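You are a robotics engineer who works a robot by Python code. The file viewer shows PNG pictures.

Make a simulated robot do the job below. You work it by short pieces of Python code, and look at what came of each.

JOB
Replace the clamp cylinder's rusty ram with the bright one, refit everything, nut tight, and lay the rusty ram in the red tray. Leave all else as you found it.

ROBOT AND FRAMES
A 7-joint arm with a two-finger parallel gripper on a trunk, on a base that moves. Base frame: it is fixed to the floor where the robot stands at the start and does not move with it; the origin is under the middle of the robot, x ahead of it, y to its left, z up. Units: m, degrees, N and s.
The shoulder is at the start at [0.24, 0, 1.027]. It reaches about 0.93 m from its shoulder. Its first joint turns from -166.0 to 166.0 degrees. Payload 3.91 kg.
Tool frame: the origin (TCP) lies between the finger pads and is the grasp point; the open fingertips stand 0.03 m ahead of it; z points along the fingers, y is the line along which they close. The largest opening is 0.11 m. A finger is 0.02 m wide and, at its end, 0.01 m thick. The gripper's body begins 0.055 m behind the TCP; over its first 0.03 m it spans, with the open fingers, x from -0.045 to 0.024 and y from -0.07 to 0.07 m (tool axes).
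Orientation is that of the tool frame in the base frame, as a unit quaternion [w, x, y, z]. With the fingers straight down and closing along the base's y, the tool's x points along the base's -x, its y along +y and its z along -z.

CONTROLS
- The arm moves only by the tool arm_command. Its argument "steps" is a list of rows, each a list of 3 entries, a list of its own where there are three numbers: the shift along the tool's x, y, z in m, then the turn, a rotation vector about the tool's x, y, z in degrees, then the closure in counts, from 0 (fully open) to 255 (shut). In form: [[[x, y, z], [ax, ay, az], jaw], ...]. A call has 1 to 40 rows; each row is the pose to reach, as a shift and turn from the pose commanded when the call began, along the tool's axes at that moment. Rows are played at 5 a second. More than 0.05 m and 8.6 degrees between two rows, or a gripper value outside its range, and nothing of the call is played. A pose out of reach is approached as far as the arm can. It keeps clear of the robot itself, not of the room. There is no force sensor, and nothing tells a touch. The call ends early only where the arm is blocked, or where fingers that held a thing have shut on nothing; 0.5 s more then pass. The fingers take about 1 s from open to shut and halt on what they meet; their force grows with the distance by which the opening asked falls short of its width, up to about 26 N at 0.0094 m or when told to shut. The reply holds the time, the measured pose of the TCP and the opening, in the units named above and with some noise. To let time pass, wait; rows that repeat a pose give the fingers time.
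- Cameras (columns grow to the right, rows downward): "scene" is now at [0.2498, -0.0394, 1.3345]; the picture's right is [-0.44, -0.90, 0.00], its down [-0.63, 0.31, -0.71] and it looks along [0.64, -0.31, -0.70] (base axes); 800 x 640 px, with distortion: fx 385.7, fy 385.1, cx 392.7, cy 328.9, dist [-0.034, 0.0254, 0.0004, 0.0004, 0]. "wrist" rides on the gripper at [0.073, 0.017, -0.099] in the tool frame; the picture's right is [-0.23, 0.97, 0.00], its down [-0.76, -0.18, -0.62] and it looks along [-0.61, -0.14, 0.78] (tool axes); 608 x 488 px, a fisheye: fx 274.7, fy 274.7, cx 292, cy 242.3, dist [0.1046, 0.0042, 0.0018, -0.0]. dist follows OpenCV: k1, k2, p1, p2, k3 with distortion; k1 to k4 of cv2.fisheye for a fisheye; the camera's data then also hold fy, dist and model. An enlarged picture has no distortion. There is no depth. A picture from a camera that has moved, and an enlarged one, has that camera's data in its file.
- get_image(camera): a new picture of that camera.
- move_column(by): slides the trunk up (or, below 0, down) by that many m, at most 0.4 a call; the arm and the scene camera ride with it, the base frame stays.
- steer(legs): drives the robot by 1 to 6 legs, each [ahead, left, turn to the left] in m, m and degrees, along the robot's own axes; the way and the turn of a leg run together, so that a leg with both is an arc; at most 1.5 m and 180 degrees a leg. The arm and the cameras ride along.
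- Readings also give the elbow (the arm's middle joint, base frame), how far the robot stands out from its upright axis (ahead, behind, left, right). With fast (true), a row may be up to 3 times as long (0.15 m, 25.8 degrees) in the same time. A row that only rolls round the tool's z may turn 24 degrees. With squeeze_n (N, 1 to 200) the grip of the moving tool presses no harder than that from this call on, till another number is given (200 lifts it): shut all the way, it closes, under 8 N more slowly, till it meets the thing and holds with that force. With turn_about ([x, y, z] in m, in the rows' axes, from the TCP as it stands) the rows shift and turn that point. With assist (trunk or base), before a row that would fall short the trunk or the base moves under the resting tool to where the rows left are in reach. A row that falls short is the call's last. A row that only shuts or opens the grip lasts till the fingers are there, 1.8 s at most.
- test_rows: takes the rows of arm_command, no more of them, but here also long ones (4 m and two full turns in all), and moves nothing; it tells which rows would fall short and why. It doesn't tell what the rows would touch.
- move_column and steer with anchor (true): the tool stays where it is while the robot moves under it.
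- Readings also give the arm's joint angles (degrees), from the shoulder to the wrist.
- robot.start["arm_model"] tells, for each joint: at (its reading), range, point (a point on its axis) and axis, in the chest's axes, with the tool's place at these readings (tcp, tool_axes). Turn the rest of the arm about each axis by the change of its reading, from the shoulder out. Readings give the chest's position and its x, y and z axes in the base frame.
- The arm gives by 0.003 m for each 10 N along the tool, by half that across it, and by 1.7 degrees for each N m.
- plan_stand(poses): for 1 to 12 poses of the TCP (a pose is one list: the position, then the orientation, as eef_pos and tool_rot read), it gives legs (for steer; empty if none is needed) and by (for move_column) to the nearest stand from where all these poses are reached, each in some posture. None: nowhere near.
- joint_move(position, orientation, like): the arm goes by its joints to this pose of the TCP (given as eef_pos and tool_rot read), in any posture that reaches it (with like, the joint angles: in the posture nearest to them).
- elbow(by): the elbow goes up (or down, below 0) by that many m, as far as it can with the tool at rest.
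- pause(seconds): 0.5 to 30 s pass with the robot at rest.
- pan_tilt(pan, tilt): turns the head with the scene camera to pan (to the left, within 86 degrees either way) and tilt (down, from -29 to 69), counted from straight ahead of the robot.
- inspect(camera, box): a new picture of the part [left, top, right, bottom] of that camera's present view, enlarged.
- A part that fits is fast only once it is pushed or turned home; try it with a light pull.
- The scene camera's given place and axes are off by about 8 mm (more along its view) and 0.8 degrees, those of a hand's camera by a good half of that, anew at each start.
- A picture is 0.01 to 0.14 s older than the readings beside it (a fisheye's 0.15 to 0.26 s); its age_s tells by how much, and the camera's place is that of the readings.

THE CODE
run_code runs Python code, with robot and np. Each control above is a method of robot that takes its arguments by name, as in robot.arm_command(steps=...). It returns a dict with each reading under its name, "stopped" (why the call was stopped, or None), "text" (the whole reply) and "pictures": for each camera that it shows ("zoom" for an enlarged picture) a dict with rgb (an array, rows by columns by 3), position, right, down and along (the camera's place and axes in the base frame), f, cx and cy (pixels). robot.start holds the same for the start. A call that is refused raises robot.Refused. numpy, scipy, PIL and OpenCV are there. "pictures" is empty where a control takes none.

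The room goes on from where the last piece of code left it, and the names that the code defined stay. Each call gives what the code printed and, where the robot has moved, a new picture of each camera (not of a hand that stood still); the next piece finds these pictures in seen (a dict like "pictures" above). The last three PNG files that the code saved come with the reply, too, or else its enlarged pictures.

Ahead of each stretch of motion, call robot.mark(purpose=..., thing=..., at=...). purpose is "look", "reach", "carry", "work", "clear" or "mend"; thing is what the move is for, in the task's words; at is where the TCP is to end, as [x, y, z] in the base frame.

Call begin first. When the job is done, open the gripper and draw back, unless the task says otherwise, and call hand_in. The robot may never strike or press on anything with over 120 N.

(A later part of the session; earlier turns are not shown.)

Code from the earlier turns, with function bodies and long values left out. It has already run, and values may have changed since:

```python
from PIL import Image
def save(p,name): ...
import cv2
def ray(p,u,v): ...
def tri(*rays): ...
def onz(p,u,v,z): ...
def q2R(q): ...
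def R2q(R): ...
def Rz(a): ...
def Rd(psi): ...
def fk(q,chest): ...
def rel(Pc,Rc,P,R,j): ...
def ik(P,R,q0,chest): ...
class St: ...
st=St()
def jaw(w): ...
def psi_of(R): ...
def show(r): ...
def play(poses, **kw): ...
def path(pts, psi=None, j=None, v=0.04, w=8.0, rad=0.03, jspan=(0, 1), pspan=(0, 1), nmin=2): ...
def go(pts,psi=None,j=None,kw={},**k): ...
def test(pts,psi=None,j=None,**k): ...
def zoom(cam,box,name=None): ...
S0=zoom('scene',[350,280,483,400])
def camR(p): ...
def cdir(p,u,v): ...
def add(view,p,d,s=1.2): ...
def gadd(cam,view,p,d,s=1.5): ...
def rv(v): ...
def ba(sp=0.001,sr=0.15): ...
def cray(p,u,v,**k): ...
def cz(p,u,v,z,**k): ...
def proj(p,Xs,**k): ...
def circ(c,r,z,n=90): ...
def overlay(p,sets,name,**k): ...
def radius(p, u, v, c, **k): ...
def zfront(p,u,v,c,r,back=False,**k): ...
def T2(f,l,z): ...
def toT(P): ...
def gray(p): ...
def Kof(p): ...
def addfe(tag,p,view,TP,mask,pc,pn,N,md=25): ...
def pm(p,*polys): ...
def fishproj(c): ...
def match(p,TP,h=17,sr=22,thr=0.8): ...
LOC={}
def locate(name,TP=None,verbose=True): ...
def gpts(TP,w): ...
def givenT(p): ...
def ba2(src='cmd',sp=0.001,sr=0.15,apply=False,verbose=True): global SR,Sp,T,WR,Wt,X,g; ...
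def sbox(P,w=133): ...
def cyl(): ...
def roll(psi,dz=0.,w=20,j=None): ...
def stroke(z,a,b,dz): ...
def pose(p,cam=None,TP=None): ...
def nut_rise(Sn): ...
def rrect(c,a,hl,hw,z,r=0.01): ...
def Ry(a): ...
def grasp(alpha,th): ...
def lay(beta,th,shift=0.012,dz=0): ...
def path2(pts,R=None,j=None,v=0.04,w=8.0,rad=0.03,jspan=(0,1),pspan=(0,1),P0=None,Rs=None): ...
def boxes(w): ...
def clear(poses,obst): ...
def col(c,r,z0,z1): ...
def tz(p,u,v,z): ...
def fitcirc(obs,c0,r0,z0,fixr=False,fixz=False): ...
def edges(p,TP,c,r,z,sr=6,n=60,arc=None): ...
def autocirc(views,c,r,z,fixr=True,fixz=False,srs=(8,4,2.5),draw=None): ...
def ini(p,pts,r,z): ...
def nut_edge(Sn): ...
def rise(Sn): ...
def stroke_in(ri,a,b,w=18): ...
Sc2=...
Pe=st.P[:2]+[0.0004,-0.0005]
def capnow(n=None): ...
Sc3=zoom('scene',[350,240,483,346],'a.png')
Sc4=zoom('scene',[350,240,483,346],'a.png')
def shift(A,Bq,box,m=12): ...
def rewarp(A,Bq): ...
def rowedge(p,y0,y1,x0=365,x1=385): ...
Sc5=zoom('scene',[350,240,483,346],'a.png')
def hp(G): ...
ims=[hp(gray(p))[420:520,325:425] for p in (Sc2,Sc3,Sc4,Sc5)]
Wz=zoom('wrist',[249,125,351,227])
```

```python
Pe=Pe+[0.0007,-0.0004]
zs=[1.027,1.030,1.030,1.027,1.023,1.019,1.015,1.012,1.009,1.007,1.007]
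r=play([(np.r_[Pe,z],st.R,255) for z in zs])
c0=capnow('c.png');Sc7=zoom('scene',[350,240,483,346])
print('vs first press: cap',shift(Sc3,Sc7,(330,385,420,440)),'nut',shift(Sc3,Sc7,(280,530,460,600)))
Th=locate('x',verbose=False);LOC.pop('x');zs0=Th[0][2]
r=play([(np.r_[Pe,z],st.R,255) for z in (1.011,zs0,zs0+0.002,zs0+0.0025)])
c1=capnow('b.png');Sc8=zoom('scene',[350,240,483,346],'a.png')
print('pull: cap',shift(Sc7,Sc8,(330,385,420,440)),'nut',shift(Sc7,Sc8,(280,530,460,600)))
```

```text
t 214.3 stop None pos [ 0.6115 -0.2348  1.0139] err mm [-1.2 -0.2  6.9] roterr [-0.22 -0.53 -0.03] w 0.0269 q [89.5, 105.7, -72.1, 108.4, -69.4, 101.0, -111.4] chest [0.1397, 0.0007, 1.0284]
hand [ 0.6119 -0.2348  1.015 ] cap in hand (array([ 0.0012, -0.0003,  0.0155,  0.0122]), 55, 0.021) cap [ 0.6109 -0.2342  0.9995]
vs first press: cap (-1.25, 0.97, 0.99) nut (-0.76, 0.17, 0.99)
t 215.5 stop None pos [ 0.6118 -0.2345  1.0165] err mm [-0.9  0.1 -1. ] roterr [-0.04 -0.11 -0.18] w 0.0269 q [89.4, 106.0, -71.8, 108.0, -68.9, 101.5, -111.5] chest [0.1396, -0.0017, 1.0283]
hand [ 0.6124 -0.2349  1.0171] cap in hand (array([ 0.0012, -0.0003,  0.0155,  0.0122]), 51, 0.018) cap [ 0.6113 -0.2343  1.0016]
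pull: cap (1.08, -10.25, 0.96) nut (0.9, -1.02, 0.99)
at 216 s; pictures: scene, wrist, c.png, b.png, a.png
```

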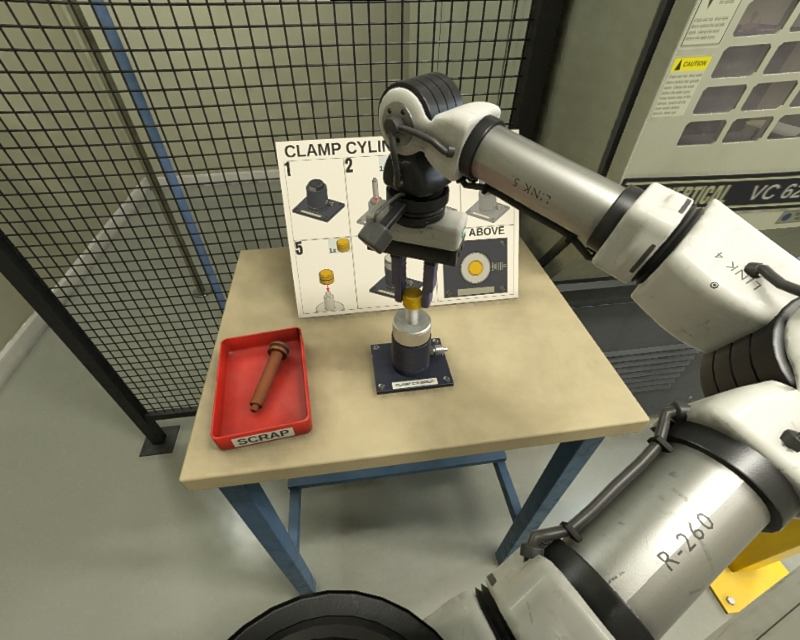

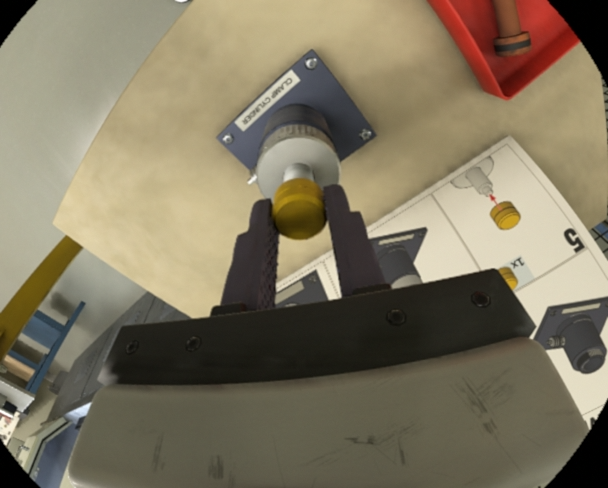

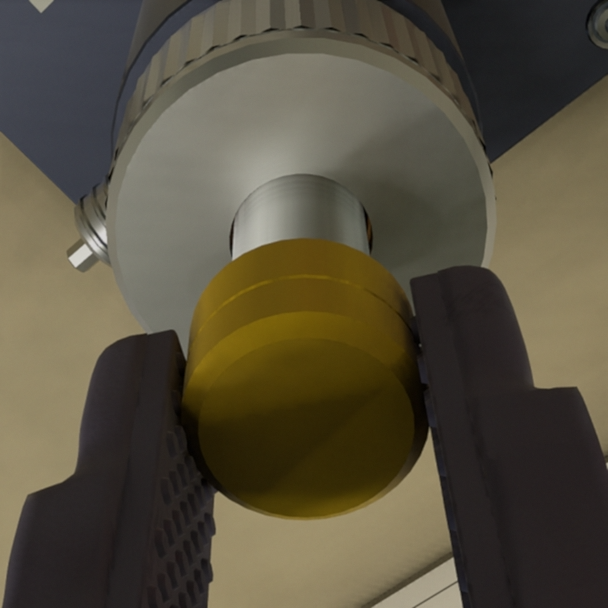

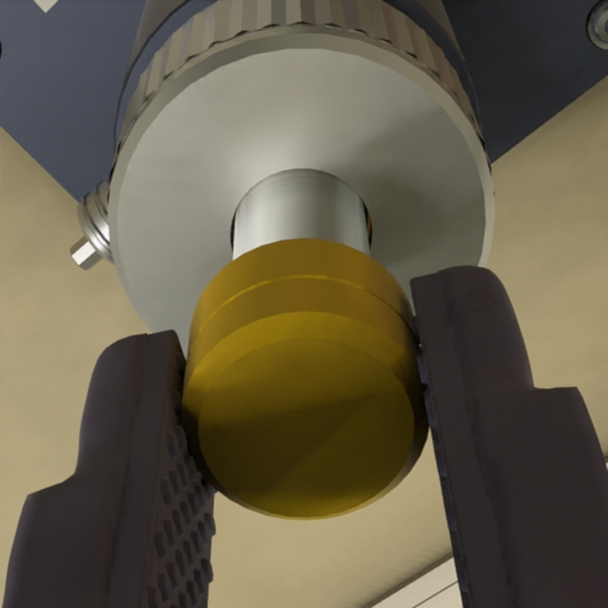

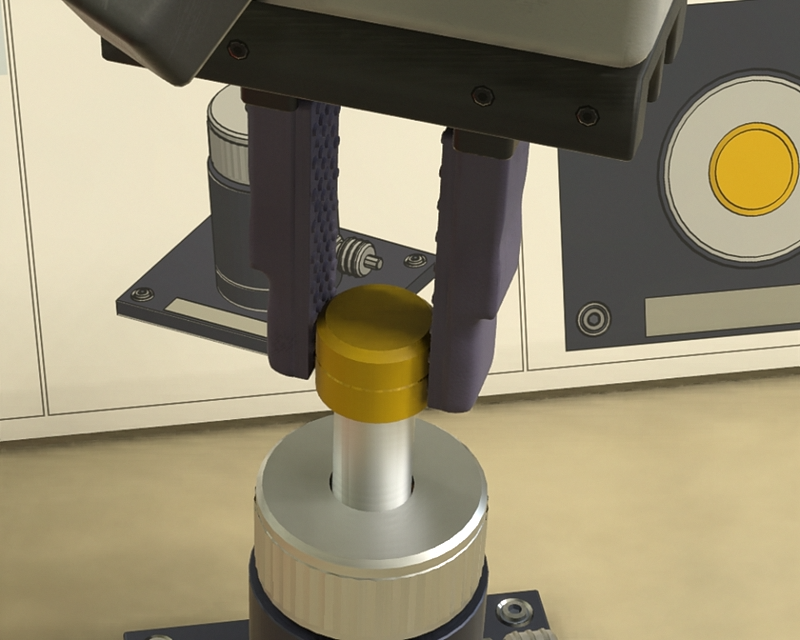

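```python
r=play([(np.r_[Pe,z],st.R,255) for z in (1.015,1.012,1.010)])
c0=capnow()
robot.mark(purpose='clear',thing='yellow cap of the ram',at=[0.575,-0.225,1.10])
r=play([(np.r_[Pe,1.0135],st.R,jaw(0.024)),(np.r_[Pe,1.0135],st.R,jaw(0.05))])
r=go([np.r_[Pe,1.07],[0.575,-0.225,1.10]],j=0,v=0.025,rad=0.025)
Sf=zoom('scene',[350,280,483,400],'a.png')
zoom('scene',[170,270,560,500],'b.png');Wf=zoom('wrist',[214,100,384,290],'c.png')
print('cap',shift(S0,Sf,(320,35,440,150)),'label',shift(S0,Sf,(275,525,505,575)),'nut',shift(S0,Sf,(290,300,460,375)))
```

```text
t 216.5 stop None pos [ 0.6122 -0.235   1.014 ] err mm [-0.5 -0.4  4. ] roterr [-0.03 -0.36 -0.18] w 0.0269 q [89.4, 105.7, -72.1, 108.2, -69.3, 101.2, -111.4] chest [0.1392, -0.0016, 1.0285]
hand [ 0.6127 -0.2349  1.015 ] cap in hand (array([ 0.0012, -0.0003,  0.0155,  0.0122]), 53, 0.021) cap [ 0.6117 -0.2343  0.9995]
t 217.4 stop None pos [ 0.6126 -0.2345  1.0136] err mm [-0.1  0.1  0.1] roterr [ 0.09  0.21 -0.18] w 0.0497 q [89.2, 105.7, -72.2, 108.0, -69.1, 101.4, -111.5] chest [0.1396, -0.0017, 1.0282]
t 219.3 stop None pos [ 0.5731 -0.2252  1.0999] err mm [-1.9 -0.2 -0.1] roterr [ 0.02 -0.26 -0.18] w 0.1103 q [93.5, 111.7, -62.1, 106.4, -60.0, 108.0, -111.5] chest [0.1394, -0.0003, 1.0273]
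cap (-0.63, -0.22, 0.96) label (0.08, -0.3, 0.98) nut (-0.11, -0.29, 0.99)
at 219 s; pictures: scene, wrist, a.png, b.png, c.png
```

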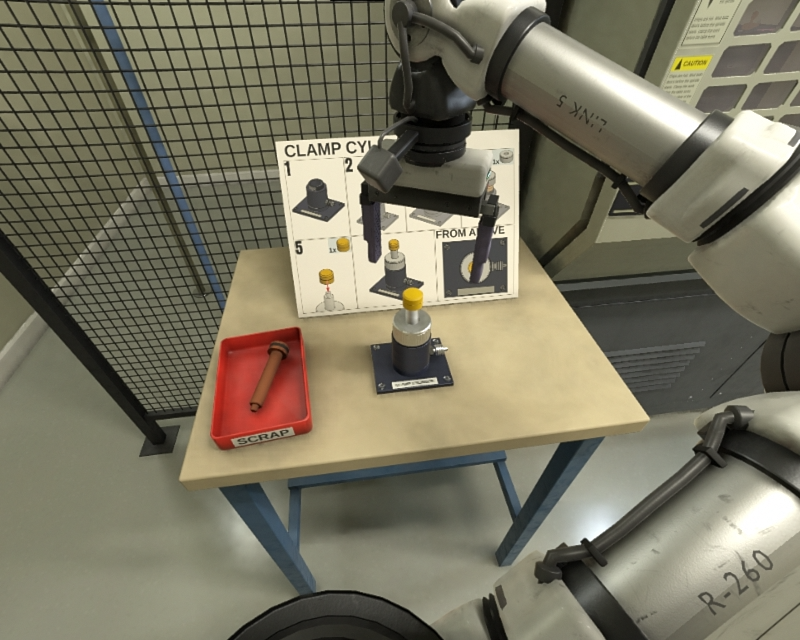

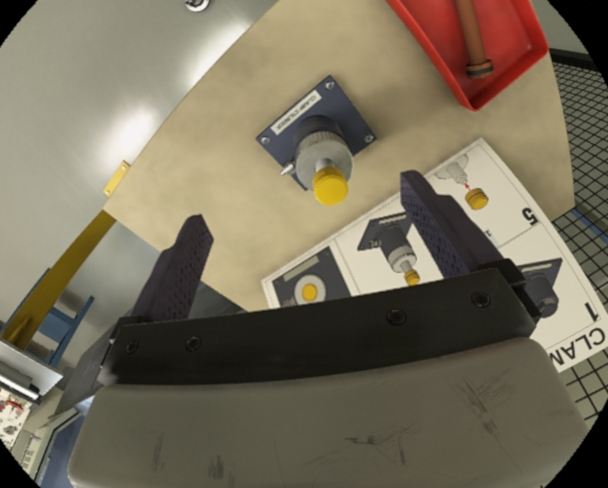

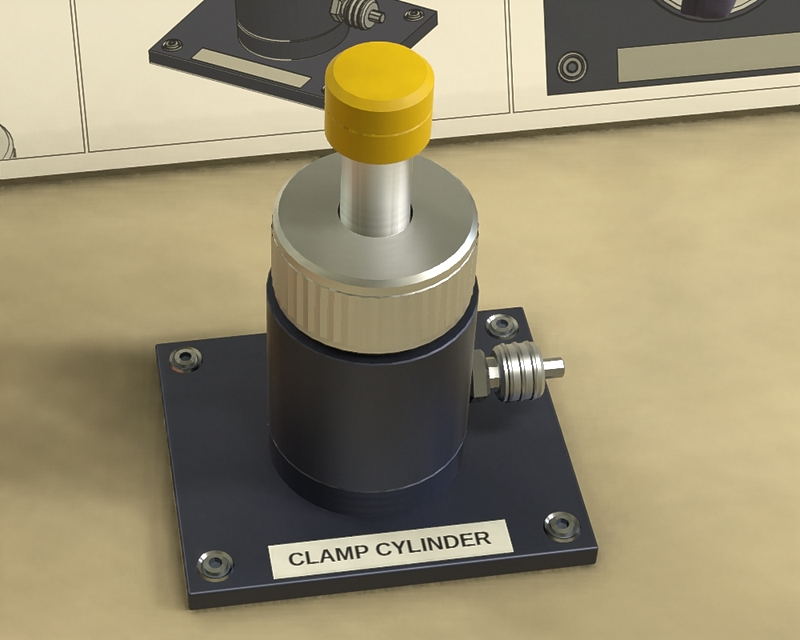

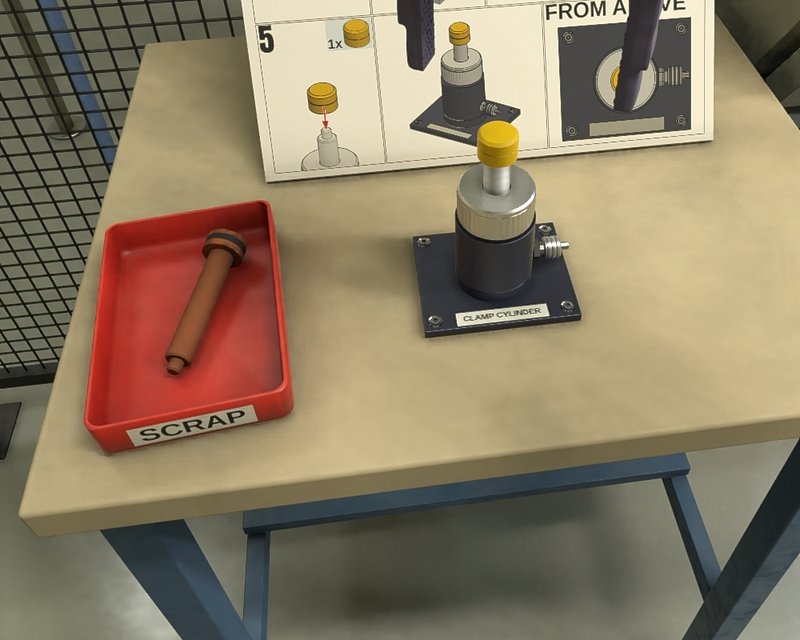

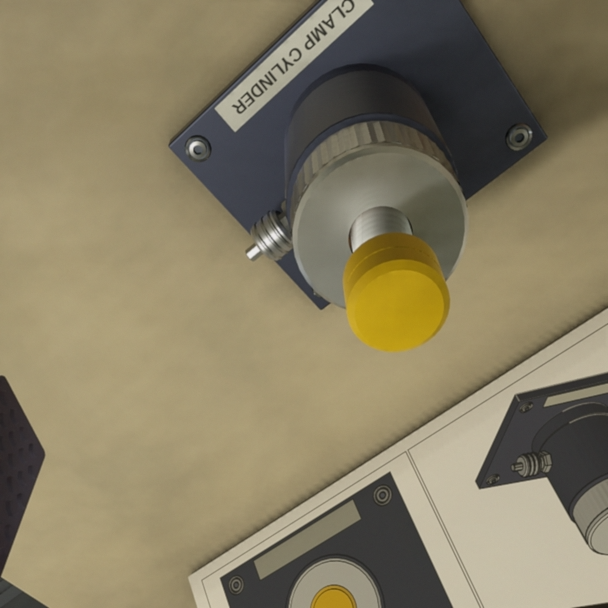

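Request:
hand_in()

```text
Handed in.
```

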